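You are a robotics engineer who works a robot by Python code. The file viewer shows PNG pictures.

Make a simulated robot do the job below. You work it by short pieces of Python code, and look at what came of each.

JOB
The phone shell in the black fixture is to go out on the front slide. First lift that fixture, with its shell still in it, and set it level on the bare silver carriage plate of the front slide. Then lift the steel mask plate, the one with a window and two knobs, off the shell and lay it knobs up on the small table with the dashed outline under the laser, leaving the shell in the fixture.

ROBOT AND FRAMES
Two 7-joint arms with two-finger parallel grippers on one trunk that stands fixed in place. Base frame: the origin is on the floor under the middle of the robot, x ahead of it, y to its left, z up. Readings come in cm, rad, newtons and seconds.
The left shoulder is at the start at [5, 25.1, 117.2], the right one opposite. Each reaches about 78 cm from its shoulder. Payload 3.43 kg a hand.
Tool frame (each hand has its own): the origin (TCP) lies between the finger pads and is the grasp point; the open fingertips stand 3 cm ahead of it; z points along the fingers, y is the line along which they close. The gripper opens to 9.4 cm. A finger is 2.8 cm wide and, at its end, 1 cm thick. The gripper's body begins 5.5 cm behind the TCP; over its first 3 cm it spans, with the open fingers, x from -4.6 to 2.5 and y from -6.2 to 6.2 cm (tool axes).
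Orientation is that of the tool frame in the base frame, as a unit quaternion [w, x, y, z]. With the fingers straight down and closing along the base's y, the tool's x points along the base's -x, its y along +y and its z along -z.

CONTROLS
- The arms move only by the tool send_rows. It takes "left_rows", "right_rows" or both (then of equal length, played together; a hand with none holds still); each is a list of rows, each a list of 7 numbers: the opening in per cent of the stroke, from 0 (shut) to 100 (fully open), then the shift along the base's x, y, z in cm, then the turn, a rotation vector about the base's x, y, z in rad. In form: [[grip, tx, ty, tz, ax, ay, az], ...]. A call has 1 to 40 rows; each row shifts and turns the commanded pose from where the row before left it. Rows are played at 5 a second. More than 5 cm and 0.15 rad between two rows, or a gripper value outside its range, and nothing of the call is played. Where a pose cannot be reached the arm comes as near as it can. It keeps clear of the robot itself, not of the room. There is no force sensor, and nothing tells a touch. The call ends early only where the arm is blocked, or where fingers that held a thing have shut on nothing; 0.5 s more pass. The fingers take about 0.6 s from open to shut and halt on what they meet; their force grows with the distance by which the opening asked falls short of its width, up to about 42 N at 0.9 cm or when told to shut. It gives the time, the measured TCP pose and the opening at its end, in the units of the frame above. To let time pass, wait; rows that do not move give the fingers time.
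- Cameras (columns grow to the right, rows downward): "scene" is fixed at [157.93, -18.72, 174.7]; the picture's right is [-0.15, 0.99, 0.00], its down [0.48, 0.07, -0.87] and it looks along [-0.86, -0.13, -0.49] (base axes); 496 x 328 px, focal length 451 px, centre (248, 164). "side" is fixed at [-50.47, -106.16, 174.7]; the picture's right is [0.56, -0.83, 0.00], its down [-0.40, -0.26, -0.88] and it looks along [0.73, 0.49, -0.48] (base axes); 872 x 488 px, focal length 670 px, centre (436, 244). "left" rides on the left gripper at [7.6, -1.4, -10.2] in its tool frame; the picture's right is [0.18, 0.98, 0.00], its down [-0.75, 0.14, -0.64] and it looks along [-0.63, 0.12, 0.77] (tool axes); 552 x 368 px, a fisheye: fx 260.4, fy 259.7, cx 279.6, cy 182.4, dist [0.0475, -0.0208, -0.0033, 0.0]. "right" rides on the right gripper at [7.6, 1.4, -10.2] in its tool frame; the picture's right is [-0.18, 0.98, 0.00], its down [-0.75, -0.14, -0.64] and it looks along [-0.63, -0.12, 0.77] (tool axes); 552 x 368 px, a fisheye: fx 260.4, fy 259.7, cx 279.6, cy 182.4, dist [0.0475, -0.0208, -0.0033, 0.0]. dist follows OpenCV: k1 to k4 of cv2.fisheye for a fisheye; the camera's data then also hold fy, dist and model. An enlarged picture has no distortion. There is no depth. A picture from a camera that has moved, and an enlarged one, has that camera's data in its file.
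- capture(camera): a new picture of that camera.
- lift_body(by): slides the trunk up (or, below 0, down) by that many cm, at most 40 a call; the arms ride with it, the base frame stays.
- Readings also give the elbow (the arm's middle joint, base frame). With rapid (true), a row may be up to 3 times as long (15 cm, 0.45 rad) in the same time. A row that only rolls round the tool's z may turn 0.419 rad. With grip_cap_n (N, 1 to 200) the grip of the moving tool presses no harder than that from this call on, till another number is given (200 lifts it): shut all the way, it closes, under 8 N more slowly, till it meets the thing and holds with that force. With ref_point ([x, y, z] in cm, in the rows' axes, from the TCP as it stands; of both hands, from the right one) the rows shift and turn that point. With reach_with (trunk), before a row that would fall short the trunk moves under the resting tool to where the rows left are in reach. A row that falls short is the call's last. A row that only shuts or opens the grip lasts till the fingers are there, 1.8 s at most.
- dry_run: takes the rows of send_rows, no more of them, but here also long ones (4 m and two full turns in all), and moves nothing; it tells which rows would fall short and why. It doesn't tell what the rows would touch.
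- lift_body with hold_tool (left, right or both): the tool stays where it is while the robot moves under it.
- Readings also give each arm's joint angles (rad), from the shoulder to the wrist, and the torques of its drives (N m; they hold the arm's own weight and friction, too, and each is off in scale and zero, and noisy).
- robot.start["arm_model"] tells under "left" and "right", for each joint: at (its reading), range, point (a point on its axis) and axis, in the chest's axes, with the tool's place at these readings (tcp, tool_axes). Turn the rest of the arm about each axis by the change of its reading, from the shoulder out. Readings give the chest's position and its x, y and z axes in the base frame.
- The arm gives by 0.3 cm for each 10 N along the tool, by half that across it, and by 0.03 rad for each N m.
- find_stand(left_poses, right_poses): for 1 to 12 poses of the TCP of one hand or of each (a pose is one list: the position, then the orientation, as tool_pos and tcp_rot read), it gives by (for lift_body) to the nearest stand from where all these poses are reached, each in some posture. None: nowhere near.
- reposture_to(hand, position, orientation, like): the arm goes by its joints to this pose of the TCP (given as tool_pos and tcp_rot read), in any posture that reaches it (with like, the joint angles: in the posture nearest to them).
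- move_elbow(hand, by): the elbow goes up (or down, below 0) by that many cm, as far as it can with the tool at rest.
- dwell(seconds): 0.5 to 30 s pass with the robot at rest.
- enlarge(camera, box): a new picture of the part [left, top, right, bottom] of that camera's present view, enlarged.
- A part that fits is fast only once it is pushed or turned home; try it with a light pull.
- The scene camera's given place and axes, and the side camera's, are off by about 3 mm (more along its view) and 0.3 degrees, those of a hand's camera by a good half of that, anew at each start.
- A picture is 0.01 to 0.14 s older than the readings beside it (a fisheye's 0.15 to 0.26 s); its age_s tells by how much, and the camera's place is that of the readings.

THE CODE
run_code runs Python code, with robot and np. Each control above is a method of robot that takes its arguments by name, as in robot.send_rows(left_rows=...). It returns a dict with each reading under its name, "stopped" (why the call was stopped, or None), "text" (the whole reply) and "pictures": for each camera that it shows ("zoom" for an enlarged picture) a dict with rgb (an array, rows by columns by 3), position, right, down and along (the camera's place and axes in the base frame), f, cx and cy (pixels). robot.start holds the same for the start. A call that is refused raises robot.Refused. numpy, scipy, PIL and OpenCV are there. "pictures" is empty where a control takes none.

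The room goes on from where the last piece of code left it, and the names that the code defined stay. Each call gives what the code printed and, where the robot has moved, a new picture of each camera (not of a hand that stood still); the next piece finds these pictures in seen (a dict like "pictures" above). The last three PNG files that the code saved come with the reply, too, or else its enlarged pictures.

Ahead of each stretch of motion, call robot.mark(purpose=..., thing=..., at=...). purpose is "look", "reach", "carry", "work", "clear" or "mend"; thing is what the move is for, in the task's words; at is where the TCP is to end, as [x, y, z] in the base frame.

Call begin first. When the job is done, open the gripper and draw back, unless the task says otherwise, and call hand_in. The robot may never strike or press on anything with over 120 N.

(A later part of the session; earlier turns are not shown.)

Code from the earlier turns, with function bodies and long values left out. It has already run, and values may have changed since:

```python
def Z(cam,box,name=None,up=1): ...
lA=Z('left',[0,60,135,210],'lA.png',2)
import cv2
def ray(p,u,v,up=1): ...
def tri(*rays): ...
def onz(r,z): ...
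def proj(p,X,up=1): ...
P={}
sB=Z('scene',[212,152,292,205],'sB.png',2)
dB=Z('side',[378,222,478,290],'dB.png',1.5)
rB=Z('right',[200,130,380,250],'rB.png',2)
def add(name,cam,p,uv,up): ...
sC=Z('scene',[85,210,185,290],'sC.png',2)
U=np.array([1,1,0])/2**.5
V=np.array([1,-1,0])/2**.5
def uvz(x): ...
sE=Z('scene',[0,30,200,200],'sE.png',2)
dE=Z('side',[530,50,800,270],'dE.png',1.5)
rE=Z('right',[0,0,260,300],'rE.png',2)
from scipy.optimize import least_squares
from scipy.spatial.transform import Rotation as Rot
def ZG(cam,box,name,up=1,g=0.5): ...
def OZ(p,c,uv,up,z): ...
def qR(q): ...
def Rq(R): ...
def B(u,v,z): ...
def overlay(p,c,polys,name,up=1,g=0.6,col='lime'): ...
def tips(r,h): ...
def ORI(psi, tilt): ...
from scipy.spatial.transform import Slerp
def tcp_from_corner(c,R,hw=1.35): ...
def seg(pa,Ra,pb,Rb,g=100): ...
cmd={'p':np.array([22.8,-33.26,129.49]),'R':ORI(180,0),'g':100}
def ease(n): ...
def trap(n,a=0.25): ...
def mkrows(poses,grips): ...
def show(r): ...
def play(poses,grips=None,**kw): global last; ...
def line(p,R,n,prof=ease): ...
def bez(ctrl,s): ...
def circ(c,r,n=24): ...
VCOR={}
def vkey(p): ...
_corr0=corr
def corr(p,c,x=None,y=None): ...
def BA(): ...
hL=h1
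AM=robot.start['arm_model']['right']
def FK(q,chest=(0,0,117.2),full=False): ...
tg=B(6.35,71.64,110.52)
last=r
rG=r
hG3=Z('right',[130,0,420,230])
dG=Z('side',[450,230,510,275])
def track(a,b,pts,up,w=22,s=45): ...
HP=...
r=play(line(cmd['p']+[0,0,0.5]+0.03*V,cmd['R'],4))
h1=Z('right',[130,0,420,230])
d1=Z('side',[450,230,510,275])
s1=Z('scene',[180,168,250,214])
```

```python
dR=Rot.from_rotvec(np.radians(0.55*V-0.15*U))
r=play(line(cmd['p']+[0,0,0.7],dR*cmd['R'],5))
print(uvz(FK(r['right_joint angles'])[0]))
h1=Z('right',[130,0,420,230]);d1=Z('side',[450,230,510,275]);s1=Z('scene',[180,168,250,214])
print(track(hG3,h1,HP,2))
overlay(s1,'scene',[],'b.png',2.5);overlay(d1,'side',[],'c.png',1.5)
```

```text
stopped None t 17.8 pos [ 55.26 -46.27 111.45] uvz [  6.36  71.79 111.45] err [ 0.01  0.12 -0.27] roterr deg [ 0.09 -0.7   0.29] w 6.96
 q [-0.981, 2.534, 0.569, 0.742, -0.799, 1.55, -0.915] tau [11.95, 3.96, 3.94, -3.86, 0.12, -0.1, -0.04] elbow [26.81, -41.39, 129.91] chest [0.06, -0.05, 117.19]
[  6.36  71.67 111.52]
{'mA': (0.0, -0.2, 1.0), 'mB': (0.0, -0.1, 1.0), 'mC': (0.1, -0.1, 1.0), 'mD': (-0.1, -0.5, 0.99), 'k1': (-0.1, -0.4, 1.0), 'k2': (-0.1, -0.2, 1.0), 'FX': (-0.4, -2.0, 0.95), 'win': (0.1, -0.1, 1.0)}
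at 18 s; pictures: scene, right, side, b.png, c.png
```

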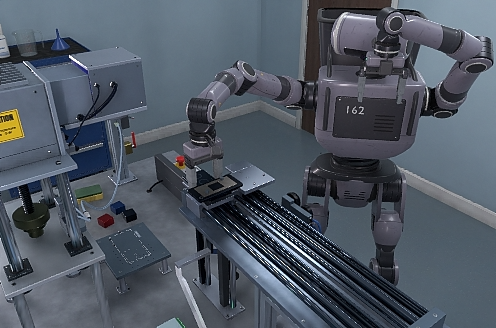

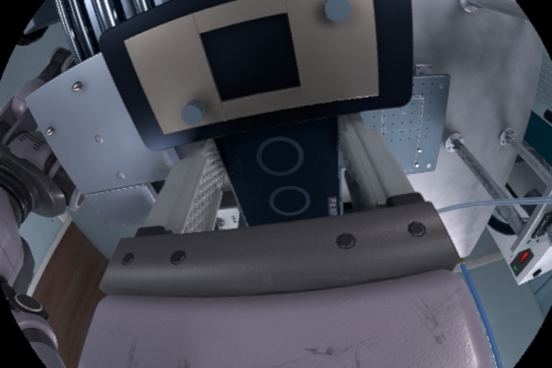

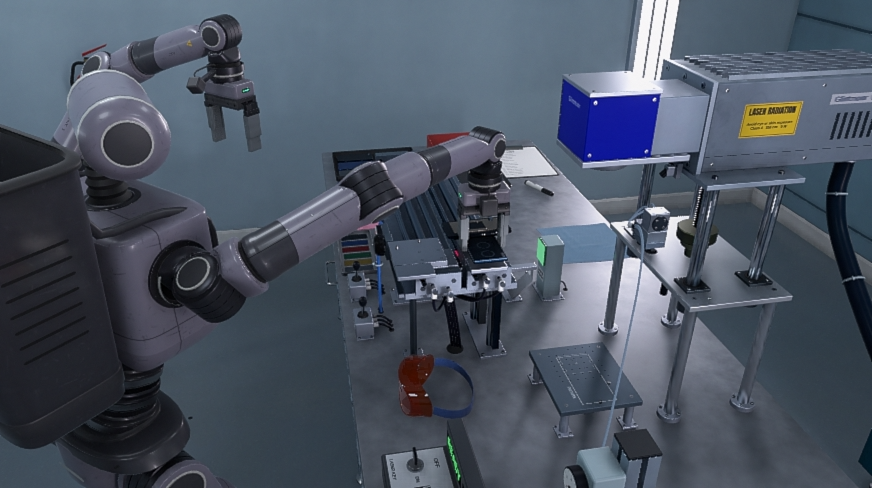

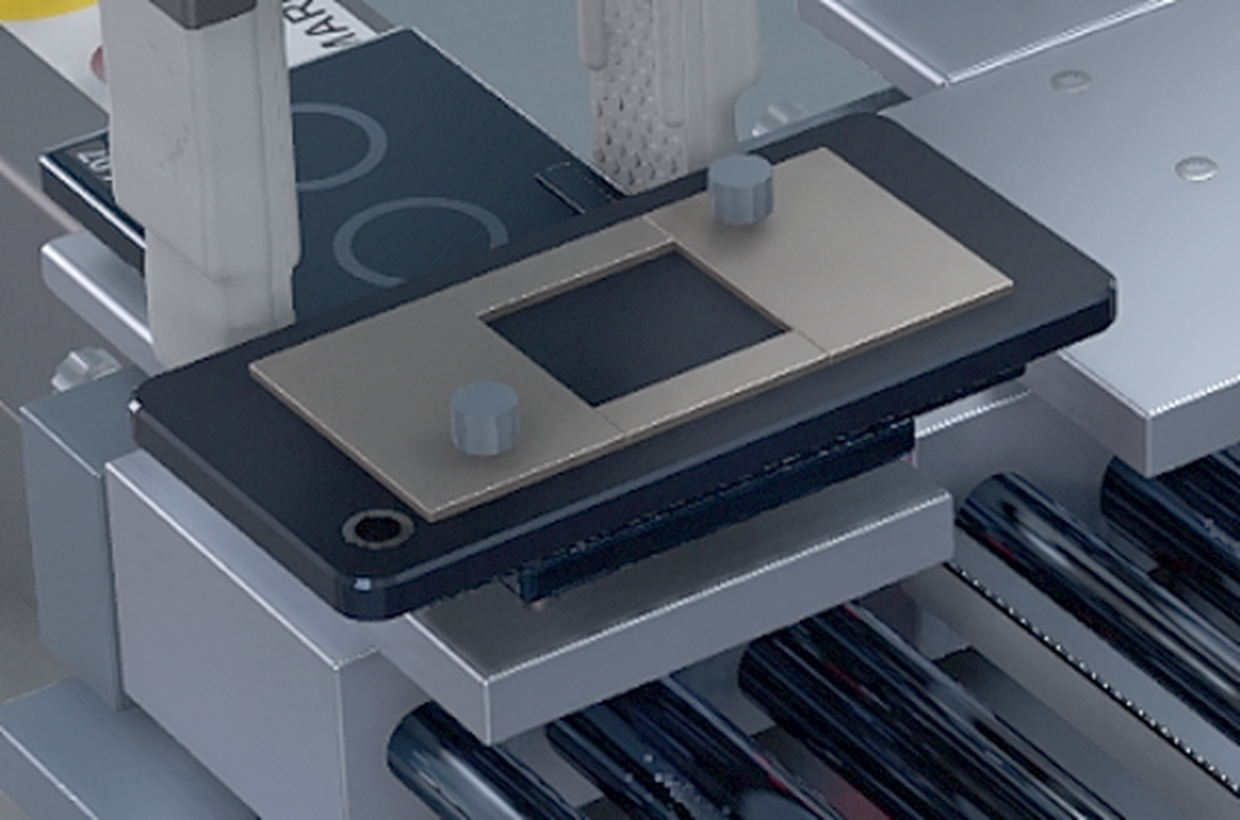

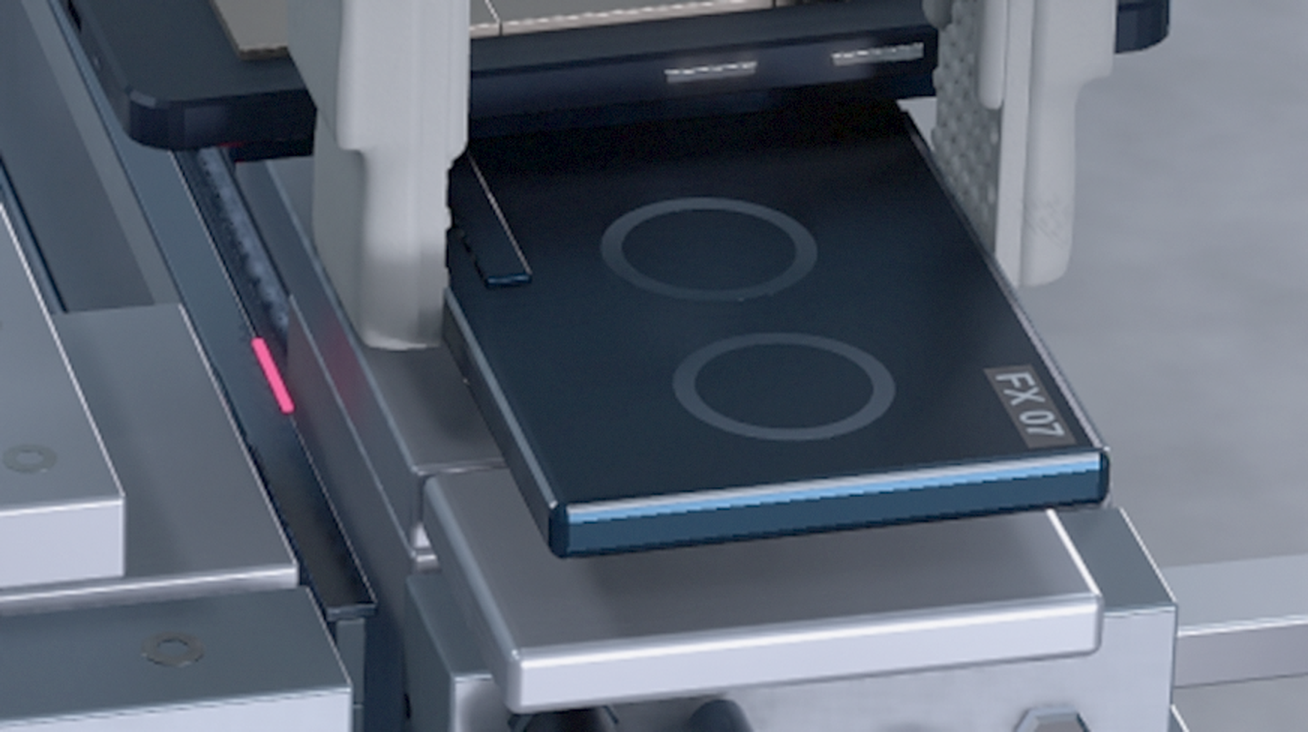

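```python
def T(*o):
    x,e=tri(*[ray(corr(p,c),*uv,up) for c,p,uv,up in o]);return uvz(x),e
print('knob',T(('side',dB,(130,245),1.5),('right',rB,(970,585),2),('left',lA,(736,930),2)))
print('bracket',T(('side',dB,(200,212),1.5),('right',rB,(920,616),2)),T(('side',dB,(277,205),1.5),('right',rB,(884,643),2),('scene',sB,(865,550),2)))
print('rear pin base?',OZ(s1,'scene',(536,600),2.5,107.5))
c=ZG('scene',[200,192,224,208],'c.png',2,0.6)
```

```text
knob (array([ 20.47,  51.97, 103.59]), [0.09, 0.12, 0.03])
bracket (array([ 19.2 ,  53.29, 104.81]), [0.01, 0.01]) (array([ 19.09,  54.83, 104.86]), [0.03, 0.01, 0.03])
rear pin base? [ 12.73  74.24 107.5 ]
at 18 s; pictures: c.png
```

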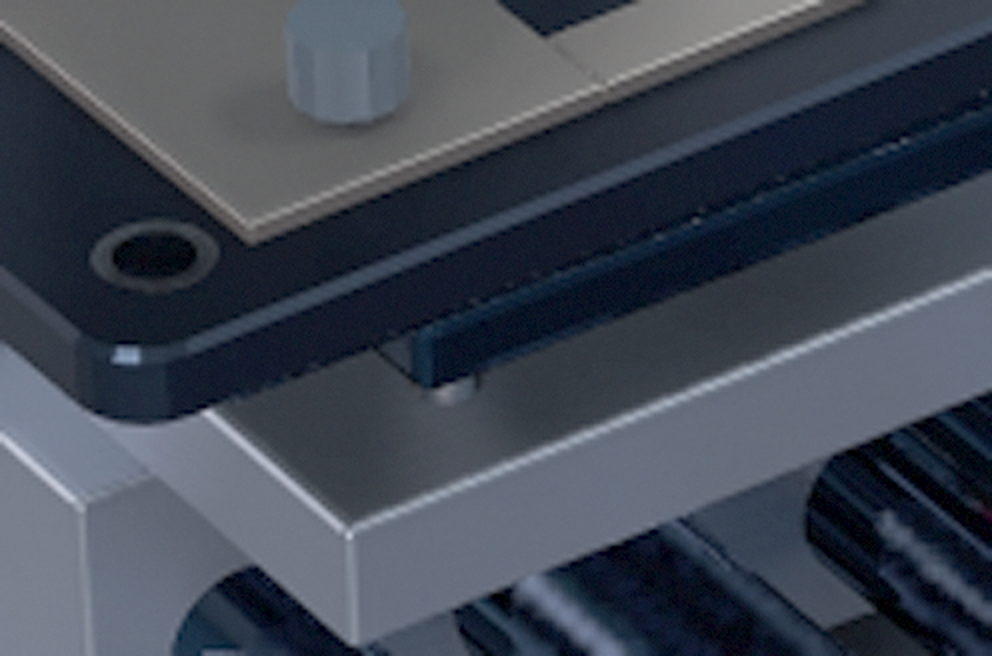

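```python
pa=cmd['p'].copy();pb=pa-14.58*V+[0,0,0.3]
ctrl=[pa,pa+[0,0,1.8],pb+[0,0,1.6],pb]
poses=[(bez(ctrl,s),cmd['R']) for s in trap(16,0.15)]
print(np.array([uvz(p-pa) for p,_ in poses]).T)
r=play(poses)
print(uvz(FK(r['right_joint angles'])[0]))
h1=Z('right',[130,0,420,230]);print(track(hG3,h1,HP,2))
h4=Z('right',[380,0,520,130]);d4=Z('side',[378,222,518,290]);s4=Z('scene',[186,150,296,215])
pts=[[P[k]+14.53*V] for k in('pin1b','pin2b','pin1t','pin2t')]+[[P[k]-14.53*V+[0,0,1.3]] for k in('r1','r2')]
overlay(h4,'right',pts,'a.png',2);overlay(s4,'scene',pts,'b.png',2.5);overlay(d4,'side',pts,'c.png',1.5)
```

```text
[[ -0.    -0.     0.     0.    -0.    -0.     0.    -0.     0.     0.
    0.     0.     0.     0.    -0.    -0.  ]
 [ -0.01  -0.16  -0.72  -1.62  -2.8   -4.18  -5.7   -7.29  -8.88 -10.4
  -11.78 -12.96 -13.86 -14.42 -14.57 -14.58]
 [  0.08   0.31   0.63   0.9    1.11   1.27   1.38   1.42   1.42   1.36
    1.25   1.08   0.85   0.57   0.37   0.3 ]]
stopped None t 21.3 pos [ 44.84 -35.86 112.  ] uvz [  6.35  57.06 112.  ] err [-0.   -0.03 -0.02] roterr deg [ 0.12 -0.19  0.29] w 6.96
 q [-0.559, 2.342, 0.545, 1.609, -0.935, 1.403, -0.387] tau [9.02, 4.11, 6.12, -3.38, 0.09, -0.07, -0.05] elbow [17.64, -45.7, 134.22] chest [0.04, -0.05, 117.18]
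[  6.36  57.1  112.04]
{'mA': (-0.2, -0.5, 1.0), 'mB': (0.3, -0.3, 0.98), 'mC': (0.1, -0.3, 1.0), 'mD': (0.1, 0.5, 0.92), 'k1': (-0.4, -1.4, 0.97), 'k2': (-0.2, -0.0, 0.95), 'FX': (0.4, 0.9, 0.78), 'win': (-0.1, -0.2, 1.0)}
at 21 s; pictures: scene, right, side, a.png, b.png, c.png
```

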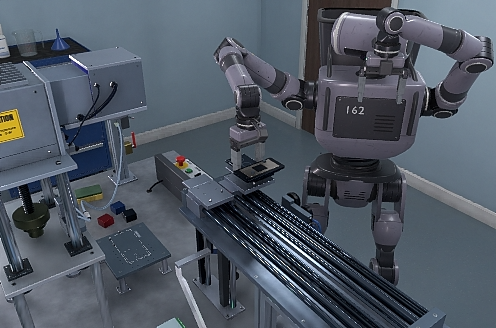

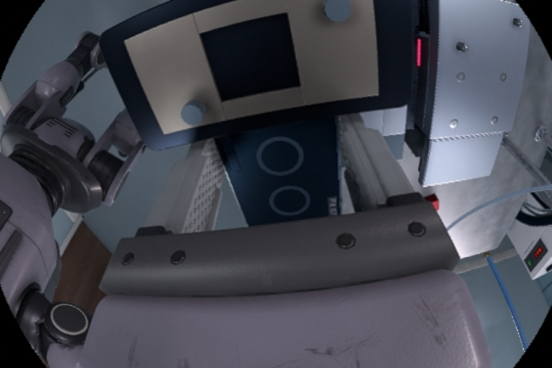

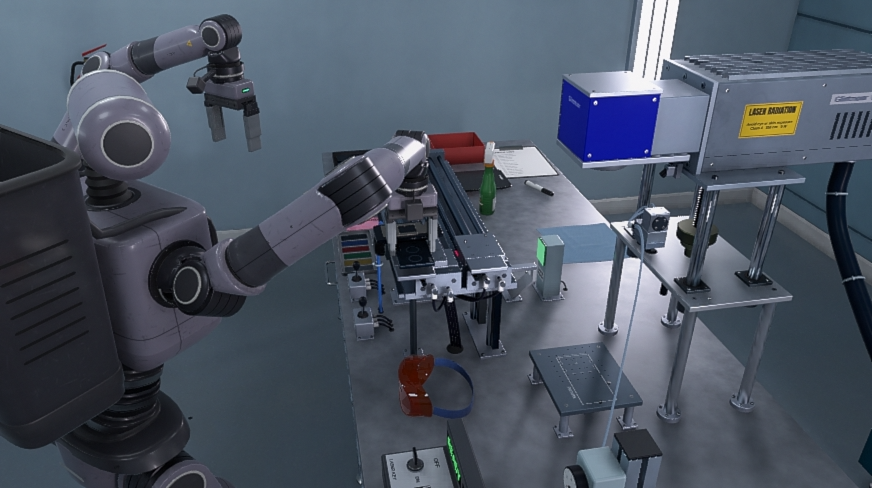

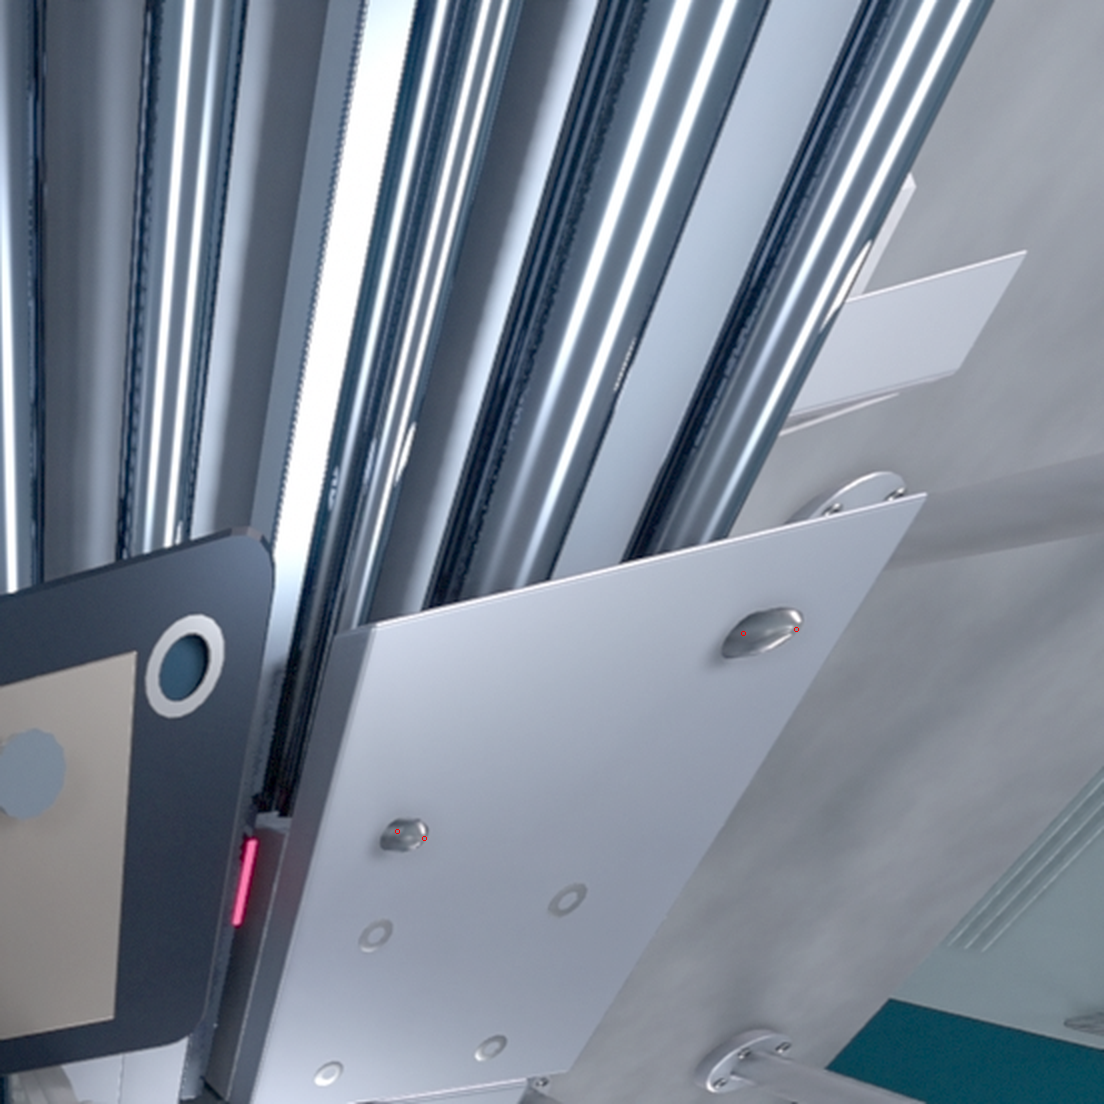

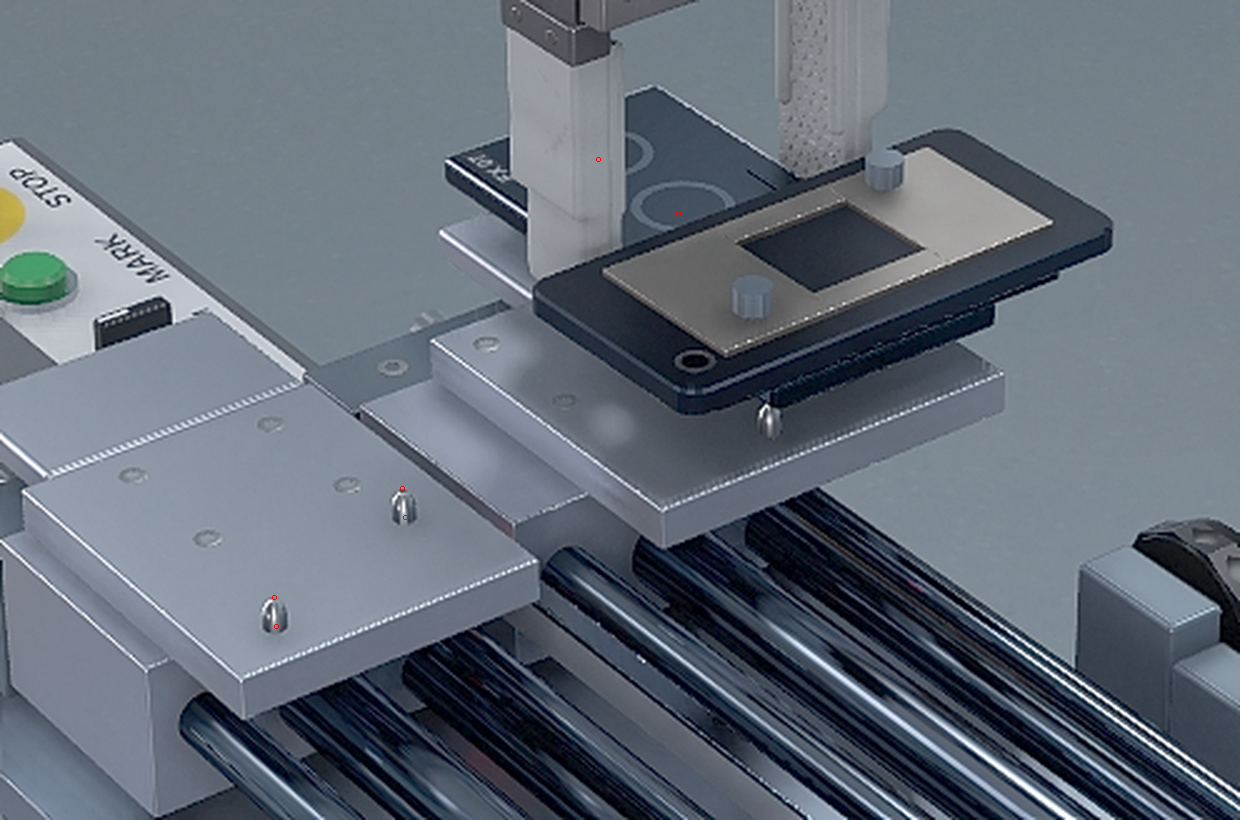

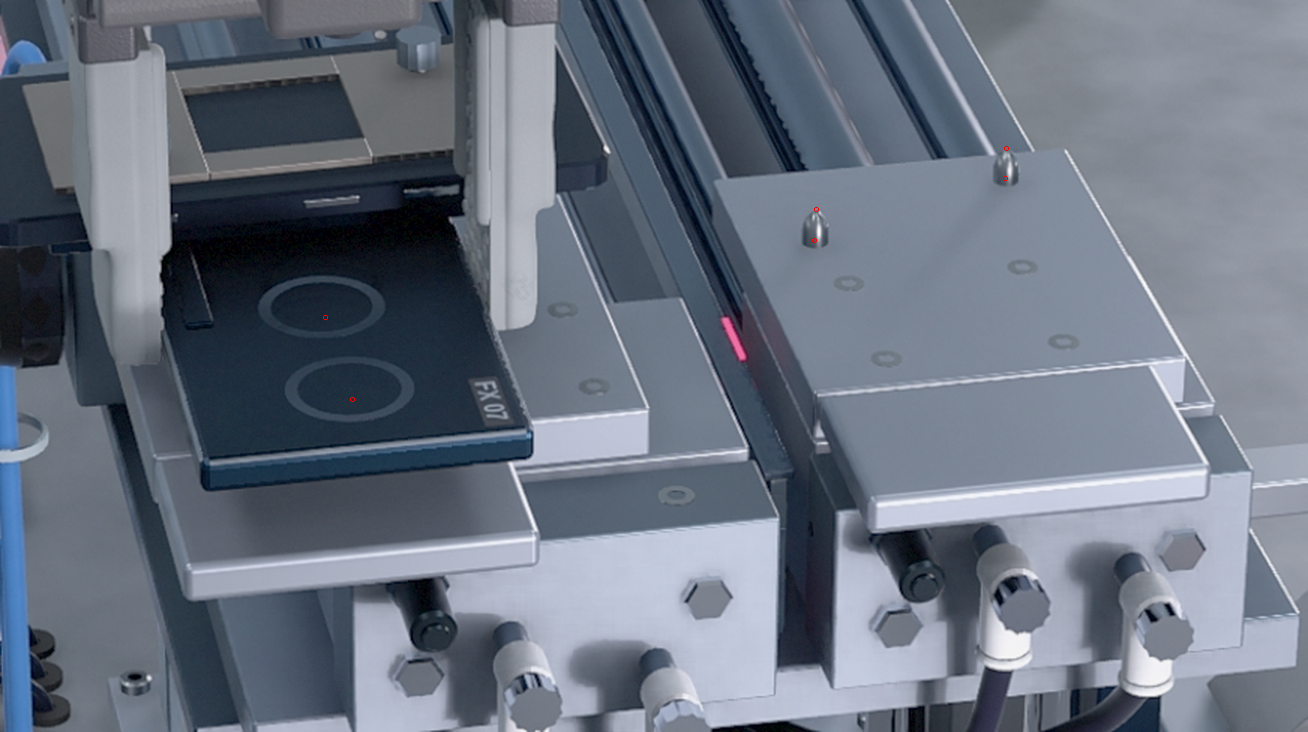

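```python
def pnp(p,c,obs,up):
    q0=_corr0(p,c)
    def res(y):
        q=_corr0(q0,c,y)
        return np.concatenate([(proj(q,[X for X,_ in obs],up)-[uv for _,uv in obs]).ravel()/1.0,y[:3]/0.1,y[3:]/0.003])
    s=least_squares(res,np.zeros(6));VCOR[vkey(p)]=s.x;print('pnp',s.x[:3],np.degrees(s.x[3:]),np.abs(s.fun).max())
pnp(hG3,'right',[(P[k],uv) for k,uv in {'r1':(604,880),'r2':(577,753),'scr2':(46,831),'scr1':(204,808),'scr4':(116,672),'cross':(970,624),'ts4':(1058,787)}.items()],2)
M0={k:B(*OZ(hG3,'right',HP[k],2,P[k][2])) for k in('mA','mB','mC','mD','k1','k2')}
M0['k2']=B(*OZ(hG3,'right',(311,619),2,P['k2'][2]))
M0['r1']=P['r1'];M0['r2']=P['r2']
for k in M0: print(k,uvz(M0[k]))
def fitpose(M,obs,c0):
    def res(x):
        R=Rot.from_rotvec(x[3:])
        return np.concatenate([proj(corr(p,c),c0+x[:3]+R.apply(M[k]-c0),up)[0]-uv for k,c,p,uv,up in obs])
    s=least_squares(res,np.zeros(6));print('shift',uvz(s.x[:3]),'rot',np.degrees(uvz(s.x[3:])),'max res',np.abs(s.fun).max());return s.x
obs=[(k,'scene',s4,uv,2.5) for k,uv in {'r2':(683,205),'k1':(752,284),'k2':(884,158),'mA':(602,271),'mB':(724,353),'mC':(1053,221),'mD':(929,148)}.items()]+[(k,'side',d4,uv,1.5) for k,uv in {'r1':(349,389),'r2':(321,307),'k1':(419,34),'mC':(23,84),'mD':(55,188)}.items()]
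x=fitpose(M0,obs,B(11.65,71.65,107.5))
print(np.degrees(uvz((FK(last['right_joint angles'])[1]*FK(rG['right_joint angles'])[1].inv()).as_rotvec())))
```

```text
pnp [0.17 0.1  0.05] [-0.04 -0.04  0.1 ] 1.717439617605024
mA [  9.13  76.83 109.82]
mB [ 14.13  76.75 109.81]
mC [ 13.98  66.32 109.85]
mD [  9.    66.38 109.85]
k1 [ 13.14  75.14 110.64]
k2 [ 10.03  68.61 110.64]
r1 [  1.85  71.65 108.27]
r2 [  5.46  71.66 108.26]
shift [  0.09 -14.58   1.57] rot [-0.08  0.36 -0.1 ] max res 1.5878338528369795
[-0.28  0.16  0.17]
at 21 s; pictures: none, as the robot has not moved
```

```python
pa=cmd['p'].copy();pb=pa+B(-0.07,0.05,-1.2)
Rb=Rot.from_rotvec(np.radians(-0.25*V+0.15*U))*cmd['R']
sl=Slerp([0,1],Rot.concatenate([cmd['R'],Rb]))
poses=[(bez([pa,pa+B(-0.07,0.05,-0.4),pb],s),sl(min(1,s*1.5))) for s in ease(5)]
r=play(poses)
print(uvz(FK(r['right_joint angles'])[0]))
h1=Z('right',[130,0,420,230]);t=track(hG3,h1,HP,2);print(t)
ok=max(abs(t[k][0])+abs(t[k][1]) for k in('mA','mB','mC','win'))<3 and abs(r['right_tool_pos'][2]-cmd['p'][2])<0.2
if ok:
    r=play(line(cmd['p']+[0,0,-0.4],Rot.from_rotvec(np.radians(-0.2*V))*cmd['R'],3))
    print(uvz(FK(r['right_joint angles'])[0]))
    h1=Z('right',[130,0,420,230]);print(track(hG3,h1,HP,2))
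d5=Z('side',[378,225,460,285]);s5=Z('scene',[215,152,292,203])
pts=[[M0[k]-14.53*V] for k in M0]
overlay(s5,'scene',pts,'b.png',2.5);overlay(d5,'side',pts,'c.png',1.5)
```

```text
stopped None t 22.4 pos [ 44.94 -36.04 110.86] uvz [  6.29  57.26 110.86] err [0.01 0.12 0.04] roterr deg [-0.03  0.06  0.18] w 6.96
 q [-0.571, 2.332, 0.534, 1.628, -0.949, 1.374, -0.379] tau [7.96, 4.1, 5.65, -2.91, 0.18, -0.22, -0.07] elbow [18.06, -45.9, 133.86] chest [0.05, -0.05, 117.19]
[  6.26  57.15 110.88]
{'mA': (-0.2, -0.9, 0.99), 'mB': (0.3, -0.4, 0.98), 'mC': (0.1, -0.4, 1.0), 'mD': (0.2, 0.4, 0.92), 'k1': (-0.4, -1.4, 0.97), 'k2': (-0.2, -0.1, 0.95), 'FX': (0.4, 0.8, 0.78), 'win': (-0.0, -0.4, 1.0)}
stopped None t 23.3 pos [ 44.88 -36.   110.48] uvz [  6.28  57.19 110.48] err [-0.    0.05  0.06] roterr deg [0.06 0.05 0.08] w 6.96
 q [-0.579, 2.335, 0.532, 1.628, -0.949, 1.368, -0.377] tau [8.22, 4.08, 5.85, -2.22, 0.38, -0.42, -0.09] elbow [17.96, -45.74, 134.67] chest [0.03, -0.06, 117.19]
[  6.32  57.15 110.54]
{'mA': (0.4, -1.0, 0.99), 'mB': (-0.0, -0.8, 0.98), 'mC': (0.2, -0.4, 1.0), 'mD': (0.2, 0.4, 0.92), 'k1': (-0.4, -1.4, 0.97), 'k2': (-0.2, -0.2, 0.95), 'FX': (0.4, 0.8, 0.78), 'win': (0.0, -0.5, 1.0)}
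at 23 s; pictures: scene, right, side, b.png, c.png
```

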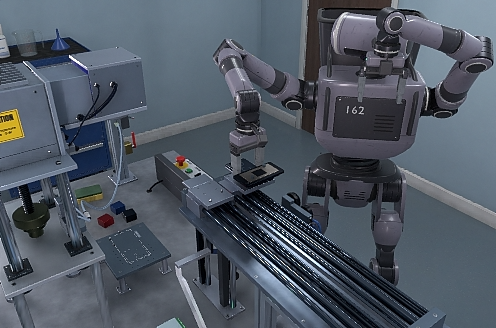

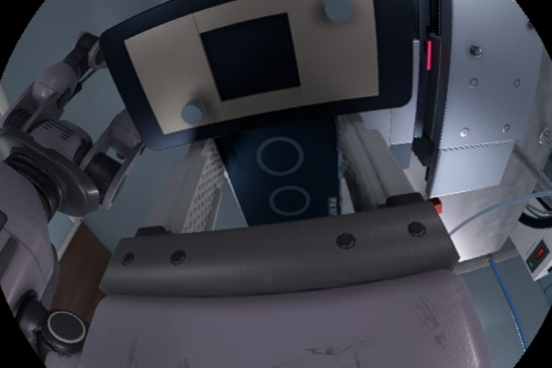

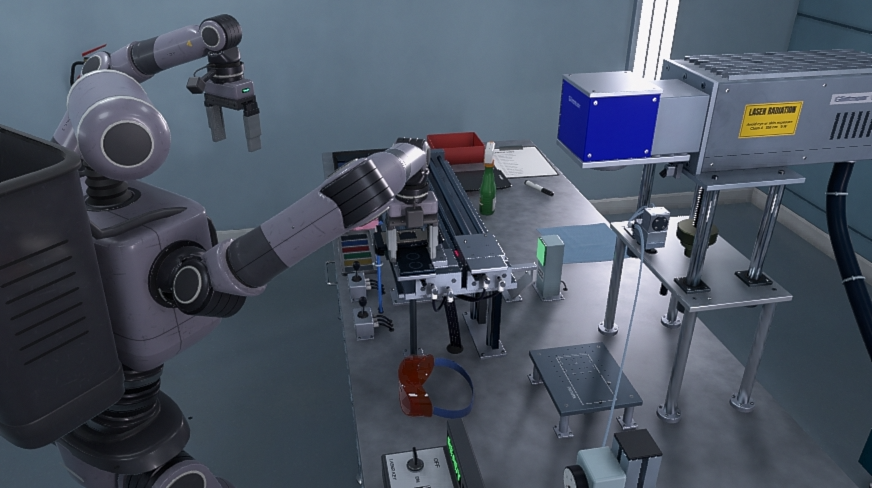

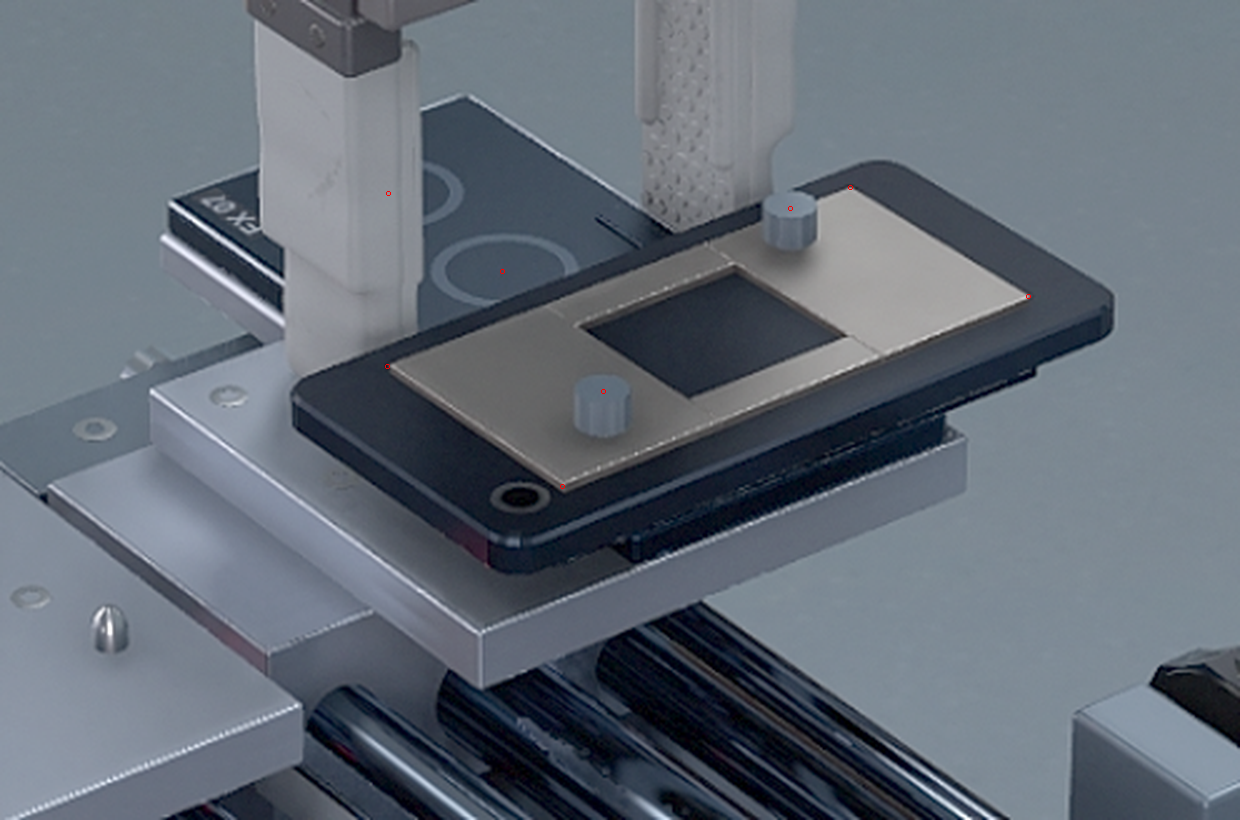

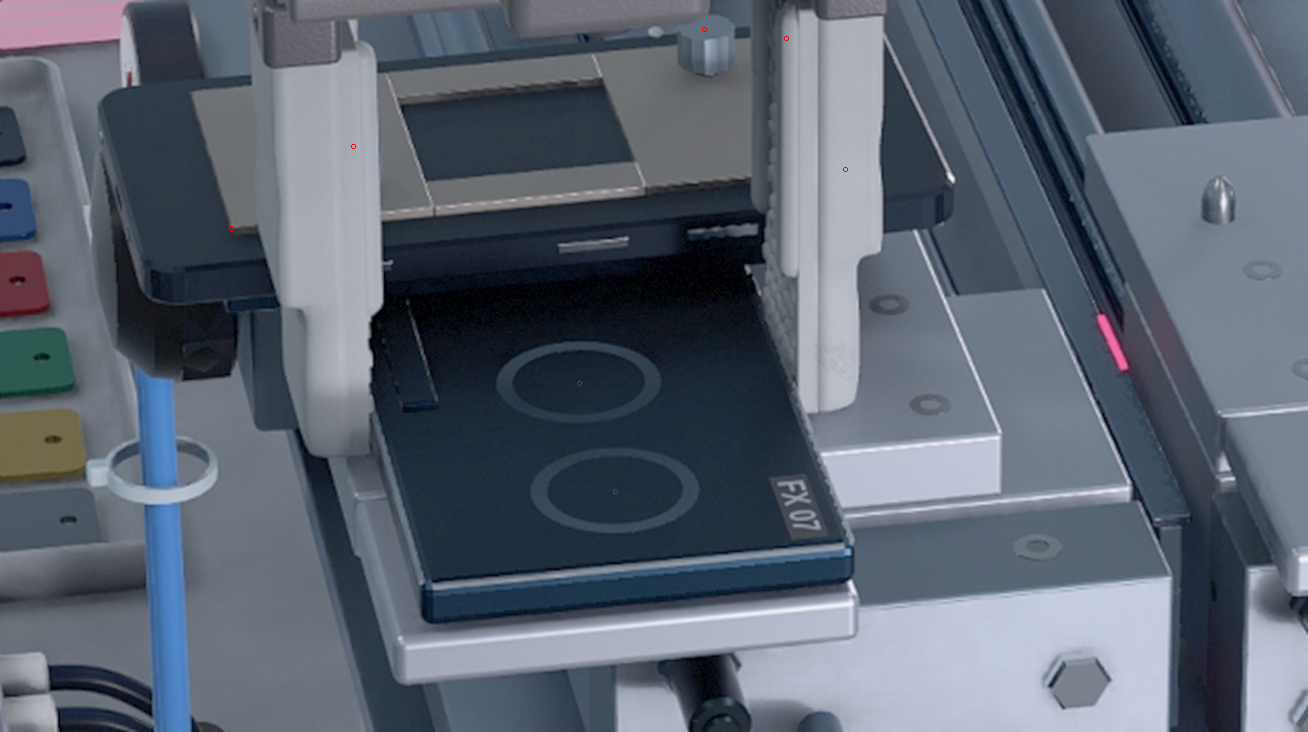

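```python
lo,hi=np.array(AM['range']).T
def IK(p,R,q0,chest,margin=0.03,w=0.05):
    def res(q):
        t,S=FK(q,chest);return np.concatenate([t-p,20*(S*R.inv()).as_rotvec(),w*(q-q0)])
    s=least_squares(res,np.clip(q0,lo+margin+1e-4,hi-margin-1e-4),bounds=(lo+margin,hi-margin));return s.x,np.linalg.norm(s.fun[:6])
M1={k:M0[k]-14.53*V for k in M0}
kd=M1['k1']-M1['k2'];ang=np.degrees(np.arctan2(kd[1],kd[0]));kc=(M1['k1']+M1['k2'])/2;mc=np.mean([M1[k] for k in('mA','mB','mC','mD')],0)
ml=(M1['mA']+M1['mB']-M1['mC']-M1['mD']);mang=np.degrees(np.arctan2(ml[1],ml[0]))
print(ang,uvz(kc),uvz(mc),mang,np.linalg.norm(kd))
for k in ['o1','o2','o3','o4','tp1','tp2','tc1','tc2','tc3','cross','Lb']: print(k,uvz(P[k]))
psi_pick=ang+90;qn=np.array(last['right_joint angles'])
for tilt in (40,45,50):
    Rp=ORI(psi_pick,tilt);pk=tcp_from_corner([*kc[:2],109.9],Rp)
    q,e=IK(pk,Rp,qn,(0,0,117.2));print('pick',tilt,q,round(e,2),uvz(FK(q,full=True)[2][3]),uvz(FK(q,full=True)[2][5]))
    for dpsi in (-90,):
        Rl=ORI(psi_pick+dpsi,tilt);pl=tcp_from_corner(B(-10.2,89.8,85.2),Rl)
        for dz in (-10,-15,-20,-25,-30):
            q2,e=IK(pl,Rl,q,(0,0,117.2+dz));f=FK(q2,(0,0,117.2+dz),True)[2];print('   ',dpsi,dz,q2,round(e,2),uvz(f[3]),uvz(f[5]))
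```

```text
-19.535677352883024 [ 11.58  57.34 110.64] [ 11.56  57.04 109.83] -44.23633410931899 7.2282954660948375
o1 [-3.28 86.39 85.01]
o2 [-3.28 93.53 84.98]
o3 [-18.    86.39  85.03]
o4 [-18.    93.52  85.  ]
tp1 [-18.18  89.99  85.46]
tp2 [-13.3   93.81  85.51]
tc1 [ 0.36 81.49 84.88]
tc2 [ 0.31 98.38 84.88]
tc3 [-19.27  81.49  84.96]
cross [-5.83 89.98 84.97]
Lb [  0.39  83.52 132.03]
pick 40 [-0.76  2.04  0.8   1.52 -0.64  1.19 -1.07] 0.0 [-24.6   47.5  126.96] [ -0.24  62.98 127.63]
    -90 -10 [-1.12  2.25 -0.    0.76  0.06  0.49 -0.65] 0.84 [-18.08  50.19 113.5 ] [-15.79  76.99 103.01]
    -90 -15 [-1.12  2.14  0.45  0.66 -0.6   0.68 -0.36] 0.0 [-20.51  49.9  107.81] [-15.84  77.97 102.93]
    -90 -20 [-1.04  2.14  0.52  0.62 -0.74  0.81 -0.31] 0.0 [-20.67  49.54 104.26] [-15.84  77.97 102.93]
    -90 -25 [-1.    2.19  0.56  0.5  -0.75  0.94 -0.32] 0.0 [-19.49  49.43 100.56] [-15.84  77.97 102.93]
    -90 -30 [-1.11  2.32  0.67  0.14 -0.7   1.16 -0.44] 0.11 [-15.07  50.02  95.18] [-15.82  77.84 102.86]
pick 45 [-0.78  2.    0.81  1.52 -0.58  1.16 -1.12] 0.0 [-25.53  47.49 125.88] [ -1.59  63.62 126.42]
    -90 -10 [-1.12  2.23  0.01  0.8   0.21  0.4  -0.81] 0.1 [-18.74  50.14 113.26] [-16.47  76.51 101.73]
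    -90 -15 [-1.03  2.07  0.39  0.81 -0.65  0.53 -0.33] 0.0 [-22.63  49.22 108.42] [-16.48  76.62 101.72]
    -90 -20 [-0.91  2.09  0.39  0.79 -0.75  0.64 -0.27] 0.0 [-22.91  48.69 105.16] [-16.48  76.62 101.72]
    -90 -25 [-0.85  2.12  0.43  0.72 -0.8   0.77 -0.26] 0.0 [-22.46  48.38 101.58] [-16.48  76.62 101.72]
    -90 -30 [-0.84  2.18  0.49  0.58 -0.79  0.91 -0.29] 0.0 [-20.92  48.38  97.74] [-16.48  76.62 101.72]
pick 50 [-0.81  1.95  0.82  1.53 -0.52  1.14 -1.18] 0.0 [-26.34  47.45 124.84] [ -2.84  64.22 125.08]
    -90 -10 [-1.12  2.06  0.33  0.89 -0.33  0.28 -0.58] 0.0 [-22.85  49.48 111.76] [-17.07  75.37 100.38]
    -90 -15 [-0.93  2.07  0.23  0.93 -0.5   0.36 -0.42] 0.0 [-23.53  48.71 109.37] [-17.07  75.37 100.38]
    -90 -20 [-0.79  2.08  0.2   0.92 -0.63  0.47 -0.31] 0.0 [-24.    47.97 106.27] [-17.07  75.37 100.38]
    -90 -25 [-0.72  2.09  0.27  0.87 -0.76  0.6  -0.24] 0.0 [-24.21  47.47 102.42] [-17.07  75.37 100.38]
    -90 -30 [-0.69  2.12  0.36  0.77 -0.81  0.74 -0.24] 0.0 [-23.53  47.3   98.44] [-17.07  75.37 100.38]
at 23 s; pictures: none, as the robot has not moved
```

```python
sd=seen['side'];sc=seen['scene']
tube_side=[(641,235),(640,260),(635,295),(629,330),(622,365),(614,400),(607,435)]
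rs=[ray(corr(rE,'right'),*uv,2) for uv in [(60,402),(130,425),(200,450),(260,475),(320,507),(360,537),(388,578)]]
rs2=[ray(corr(sc,'scene'),*uv) for uv in [(119,127),(121,150),(120,172),(114,194),(105,207),(90,217),(78,208),(72,190)]]
# the tube hangs in a vertical plane: find it from its two ends
e1=T(('scene',sE,(452,366),2),('right',rE,(50,398),2));print('post end',e1)
t1=ZG('side',[590,190,700,300],'a.png',1.2,0.8);t2=ZG('scene',[20,150,140,250],'b.png',2,0.8)
```

```text
post end (array([-57.9 ,  71.92, 103.83]), [0.35, 0.35])
at 23 s; pictures: a.png, b.png
```

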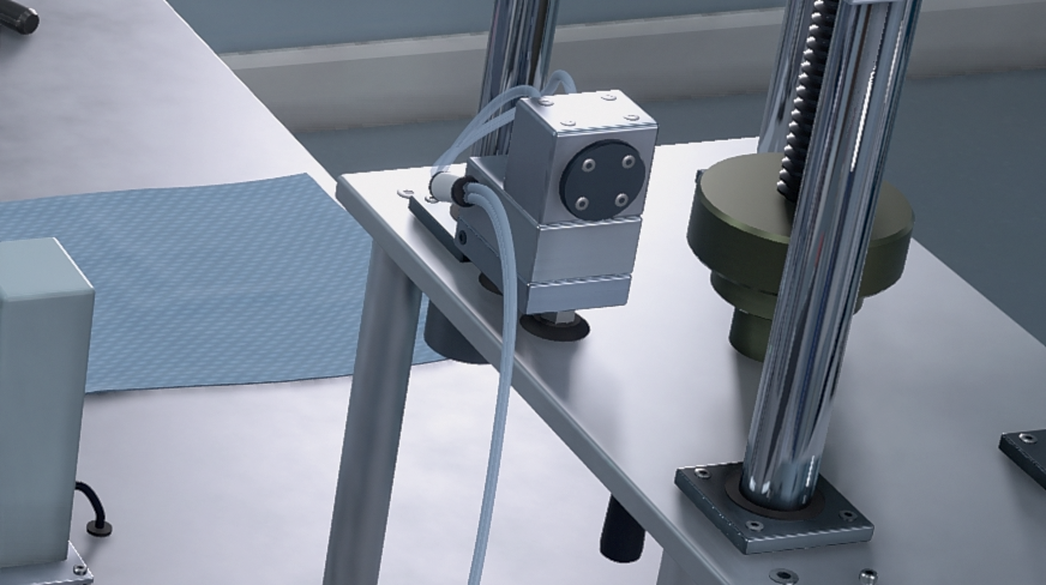

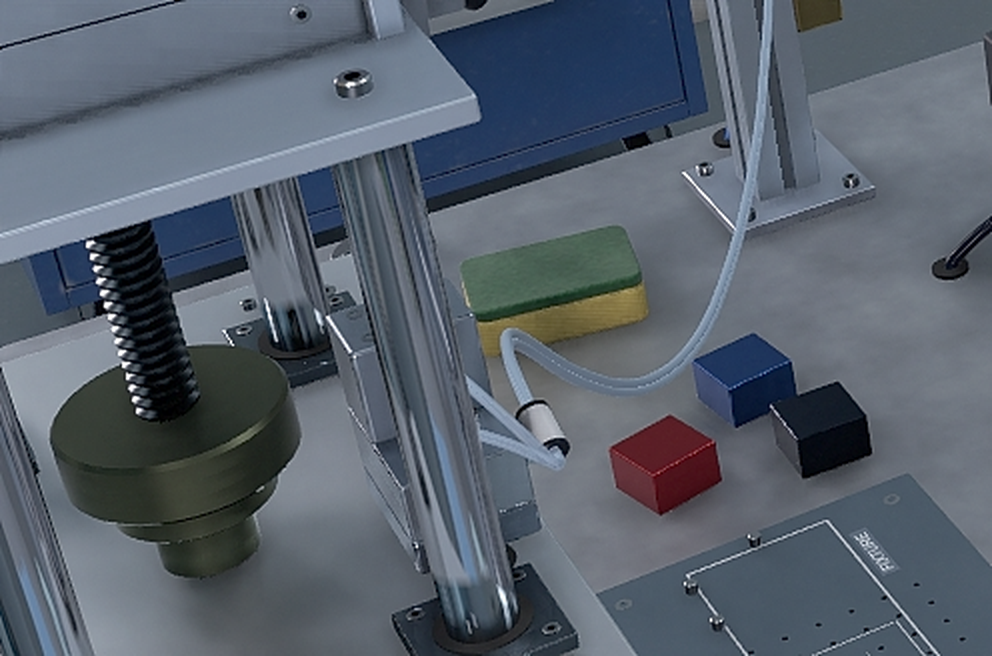

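```python
print('filter',T(('side',t1,(466,191),1.2),('scene',t2,(530,407),2)))
print('platform corner',T(('side',t1,(338,175),1.2),('scene',sC,(252,368),2)))
ts=np.array([(638,229),(643,236),(642,260),(637,295),(630,330),(622,365),(614,400),(607,435),(603,450)],float)
dense=np.concatenate([np.linspace(ts[i],ts[i+1],40) for i in range(len(ts)-1)])
for uv in [(513,337),(560,368),(620,386),(675,368),(715,310),(742,220)]:
    best=min((T(('scene',t2,uv,2),('side',sd,tuple(w),1)) for w in dense),key=lambda a:a[1][0]);print(best)
# slide-end fittings and lens
print('fitting',T(('side',d4,(533,697),1.5),('right',rB,(247,452),2)))
print('lens low',uvz(B(-5.8,90,0)),[OZ(dE,'side',(465,401),1.5,z) for z in (126,127,128,129)])
```

```text
filter (array([  3.69, 103.68, 111.52]), [0.07, 0.07])
platform corner (array([ 15.32, 104.08, 106.45]), [0.01, 0.01])
(array([ -0.31, 102.91, 112.13]), [0.0, 0.0])
(array([ -8.71,  99.5 , 104.65]), [0.01, 0.01])
(array([-14.79,  95.7 ,  98.73]), [0.01, 0.01])
(array([-21.37,  91.31,  94.24]), [0.0, 0.0])
(array([-28.19,  86.93,  92.18]), [0.01, 0.01])
(array([-35.18,  82.6 ,  92.43]), [0.0, 0.0])
fitting (array([ -1.69,  60.27, 104.02]), [0.02, 0.02])
lens low [-5.8 90.   0. ] [array([  0.26,  94.42, 126.  ]), array([ -2.02,  93.28, 127.  ]), array([ -4.3 ,  92.15, 128.  ]), array([ -6.58,  91.01, 129.  ])]
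at 23 s; pictures: none, as the robot has not moved
```

```python
def tcp_from_corner(c,R,hw=1.4): return np.array(c)-R.apply([-hw,0,3])
def corner(p,R,hw=1.4): return np.array(p)+R.apply([-hw,0,3])
def sm(x): x=np.clip(x,0,1);return 0.5-0.5*np.cos(np.pi*x)
Rp=ORI(psi_pick,45)
c0=corner(cmd['p'],cmd['R']);c1=np.array([*kc[:2],111.5])
n=15;poses=[];sl=Slerp([0,1],Rot.concatenate([cmd['R'],Rp]))
for i in range(1,n+1):
    s=sm((i-3.5)/11.5)
    c=c0+(c1-c0)*s;c[2]=c0[2]+(112.3-c0[2])*sm(i/5.5)+(c1[2]-112.3)*sm((i-9)/6)
    R=sl(s);poses.append((tcp_from_corner(c,R),R))
print(np.array([uvz(corner(*x)) for x in poses]).T)
rows=np.array(mkrows(poses,[100]*n));print(np.linalg.norm(rows[:,4:],axis=1).max())
d=robot.dry_run(right_rows=rows.tolist());print(d['text'])
if 'every row' in d['text']:
    robot.mark(purpose='clear',thing='black fixture',at=cmd['p'].tolist())
    r=play([(cmd['p'],cmd['R'])],[100])
    if r['right_width']>9:
        robot.mark(purpose='reach',thing='steel mask plate',at=tcp_from_corner([*kc[:2],109.9],Rp).tolist())
        r=play(poses)
        print(uvz(corner(*FK(r['right_joint angles']))),uvz(corner(r['right_tool_pos'],qR(r['right_tcp_rot']))))
h6=Z('right',[140,40,420,260]);d6=Z('side',[378,215,460,285]);s6=Z('scene',[215,145,292,203])
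pts=[[M1[k]] for k in M1]+tips(last,'right')
overlay(h6,'right',pts,'a.png',2);overlay(s6,'scene',pts,'b.png',2.5);overlay(d6,'side',pts,'c.png',1.5)
```

```text
[[  4.89   4.89   4.89   4.92   5.16   5.64   6.3    7.11   8.01   8.92
    9.78  10.52  11.1   11.46  11.58]
 [ 57.14  57.14  57.14  57.14  57.15  57.16  57.18  57.21  57.24  57.26
   57.29  57.31  57.33  57.34  57.34]
 [107.81 108.84 110.21 111.46 112.2  112.3  112.3  112.3  112.3  112.25
  112.1  111.9  111.7  111.55 111.5 ]]
0.12150180511739977
every row is in reach
stopped None t 24.1 pos [ 44.88 -36.03 110.34] uvz [  6.26  57.21 110.34] err [-0.02  0.07 -0.08] roterr deg [0.06 0.05 0.08] w 9.36
 q [-0.581, 2.335, 0.532, 1.63, -0.949, 1.365, -0.375] tau [7.26, 4.18, 4.47, -2.39, -0.1, 0.04, 0.0] elbow [17.96, -45.74, 134.67] chest [0.0, -0.02, 117.19]
stopped None t 27.5 pos [ 48.46 -33.43 114.67] uvz [ 10.63  57.9  114.67] err [0.06 0.08 0.06] roterr deg [-0.27 -0.08  0.17] w 9.36
 q [-0.749, 2.018, 0.81, 1.499, -0.567, 1.19, -1.112] tau [6.77, 4.47, 5.73, -1.49, 0.53, -0.27, -0.06] elbow [15.73, -51.3, 126.72] chest [0.02, -0.02, 117.19]
[ 11.7   57.42 111.61] [ 11.64  57.43 111.56]
at 27 s; pictures: scene, right, side, a.png, b.png, c.png
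```

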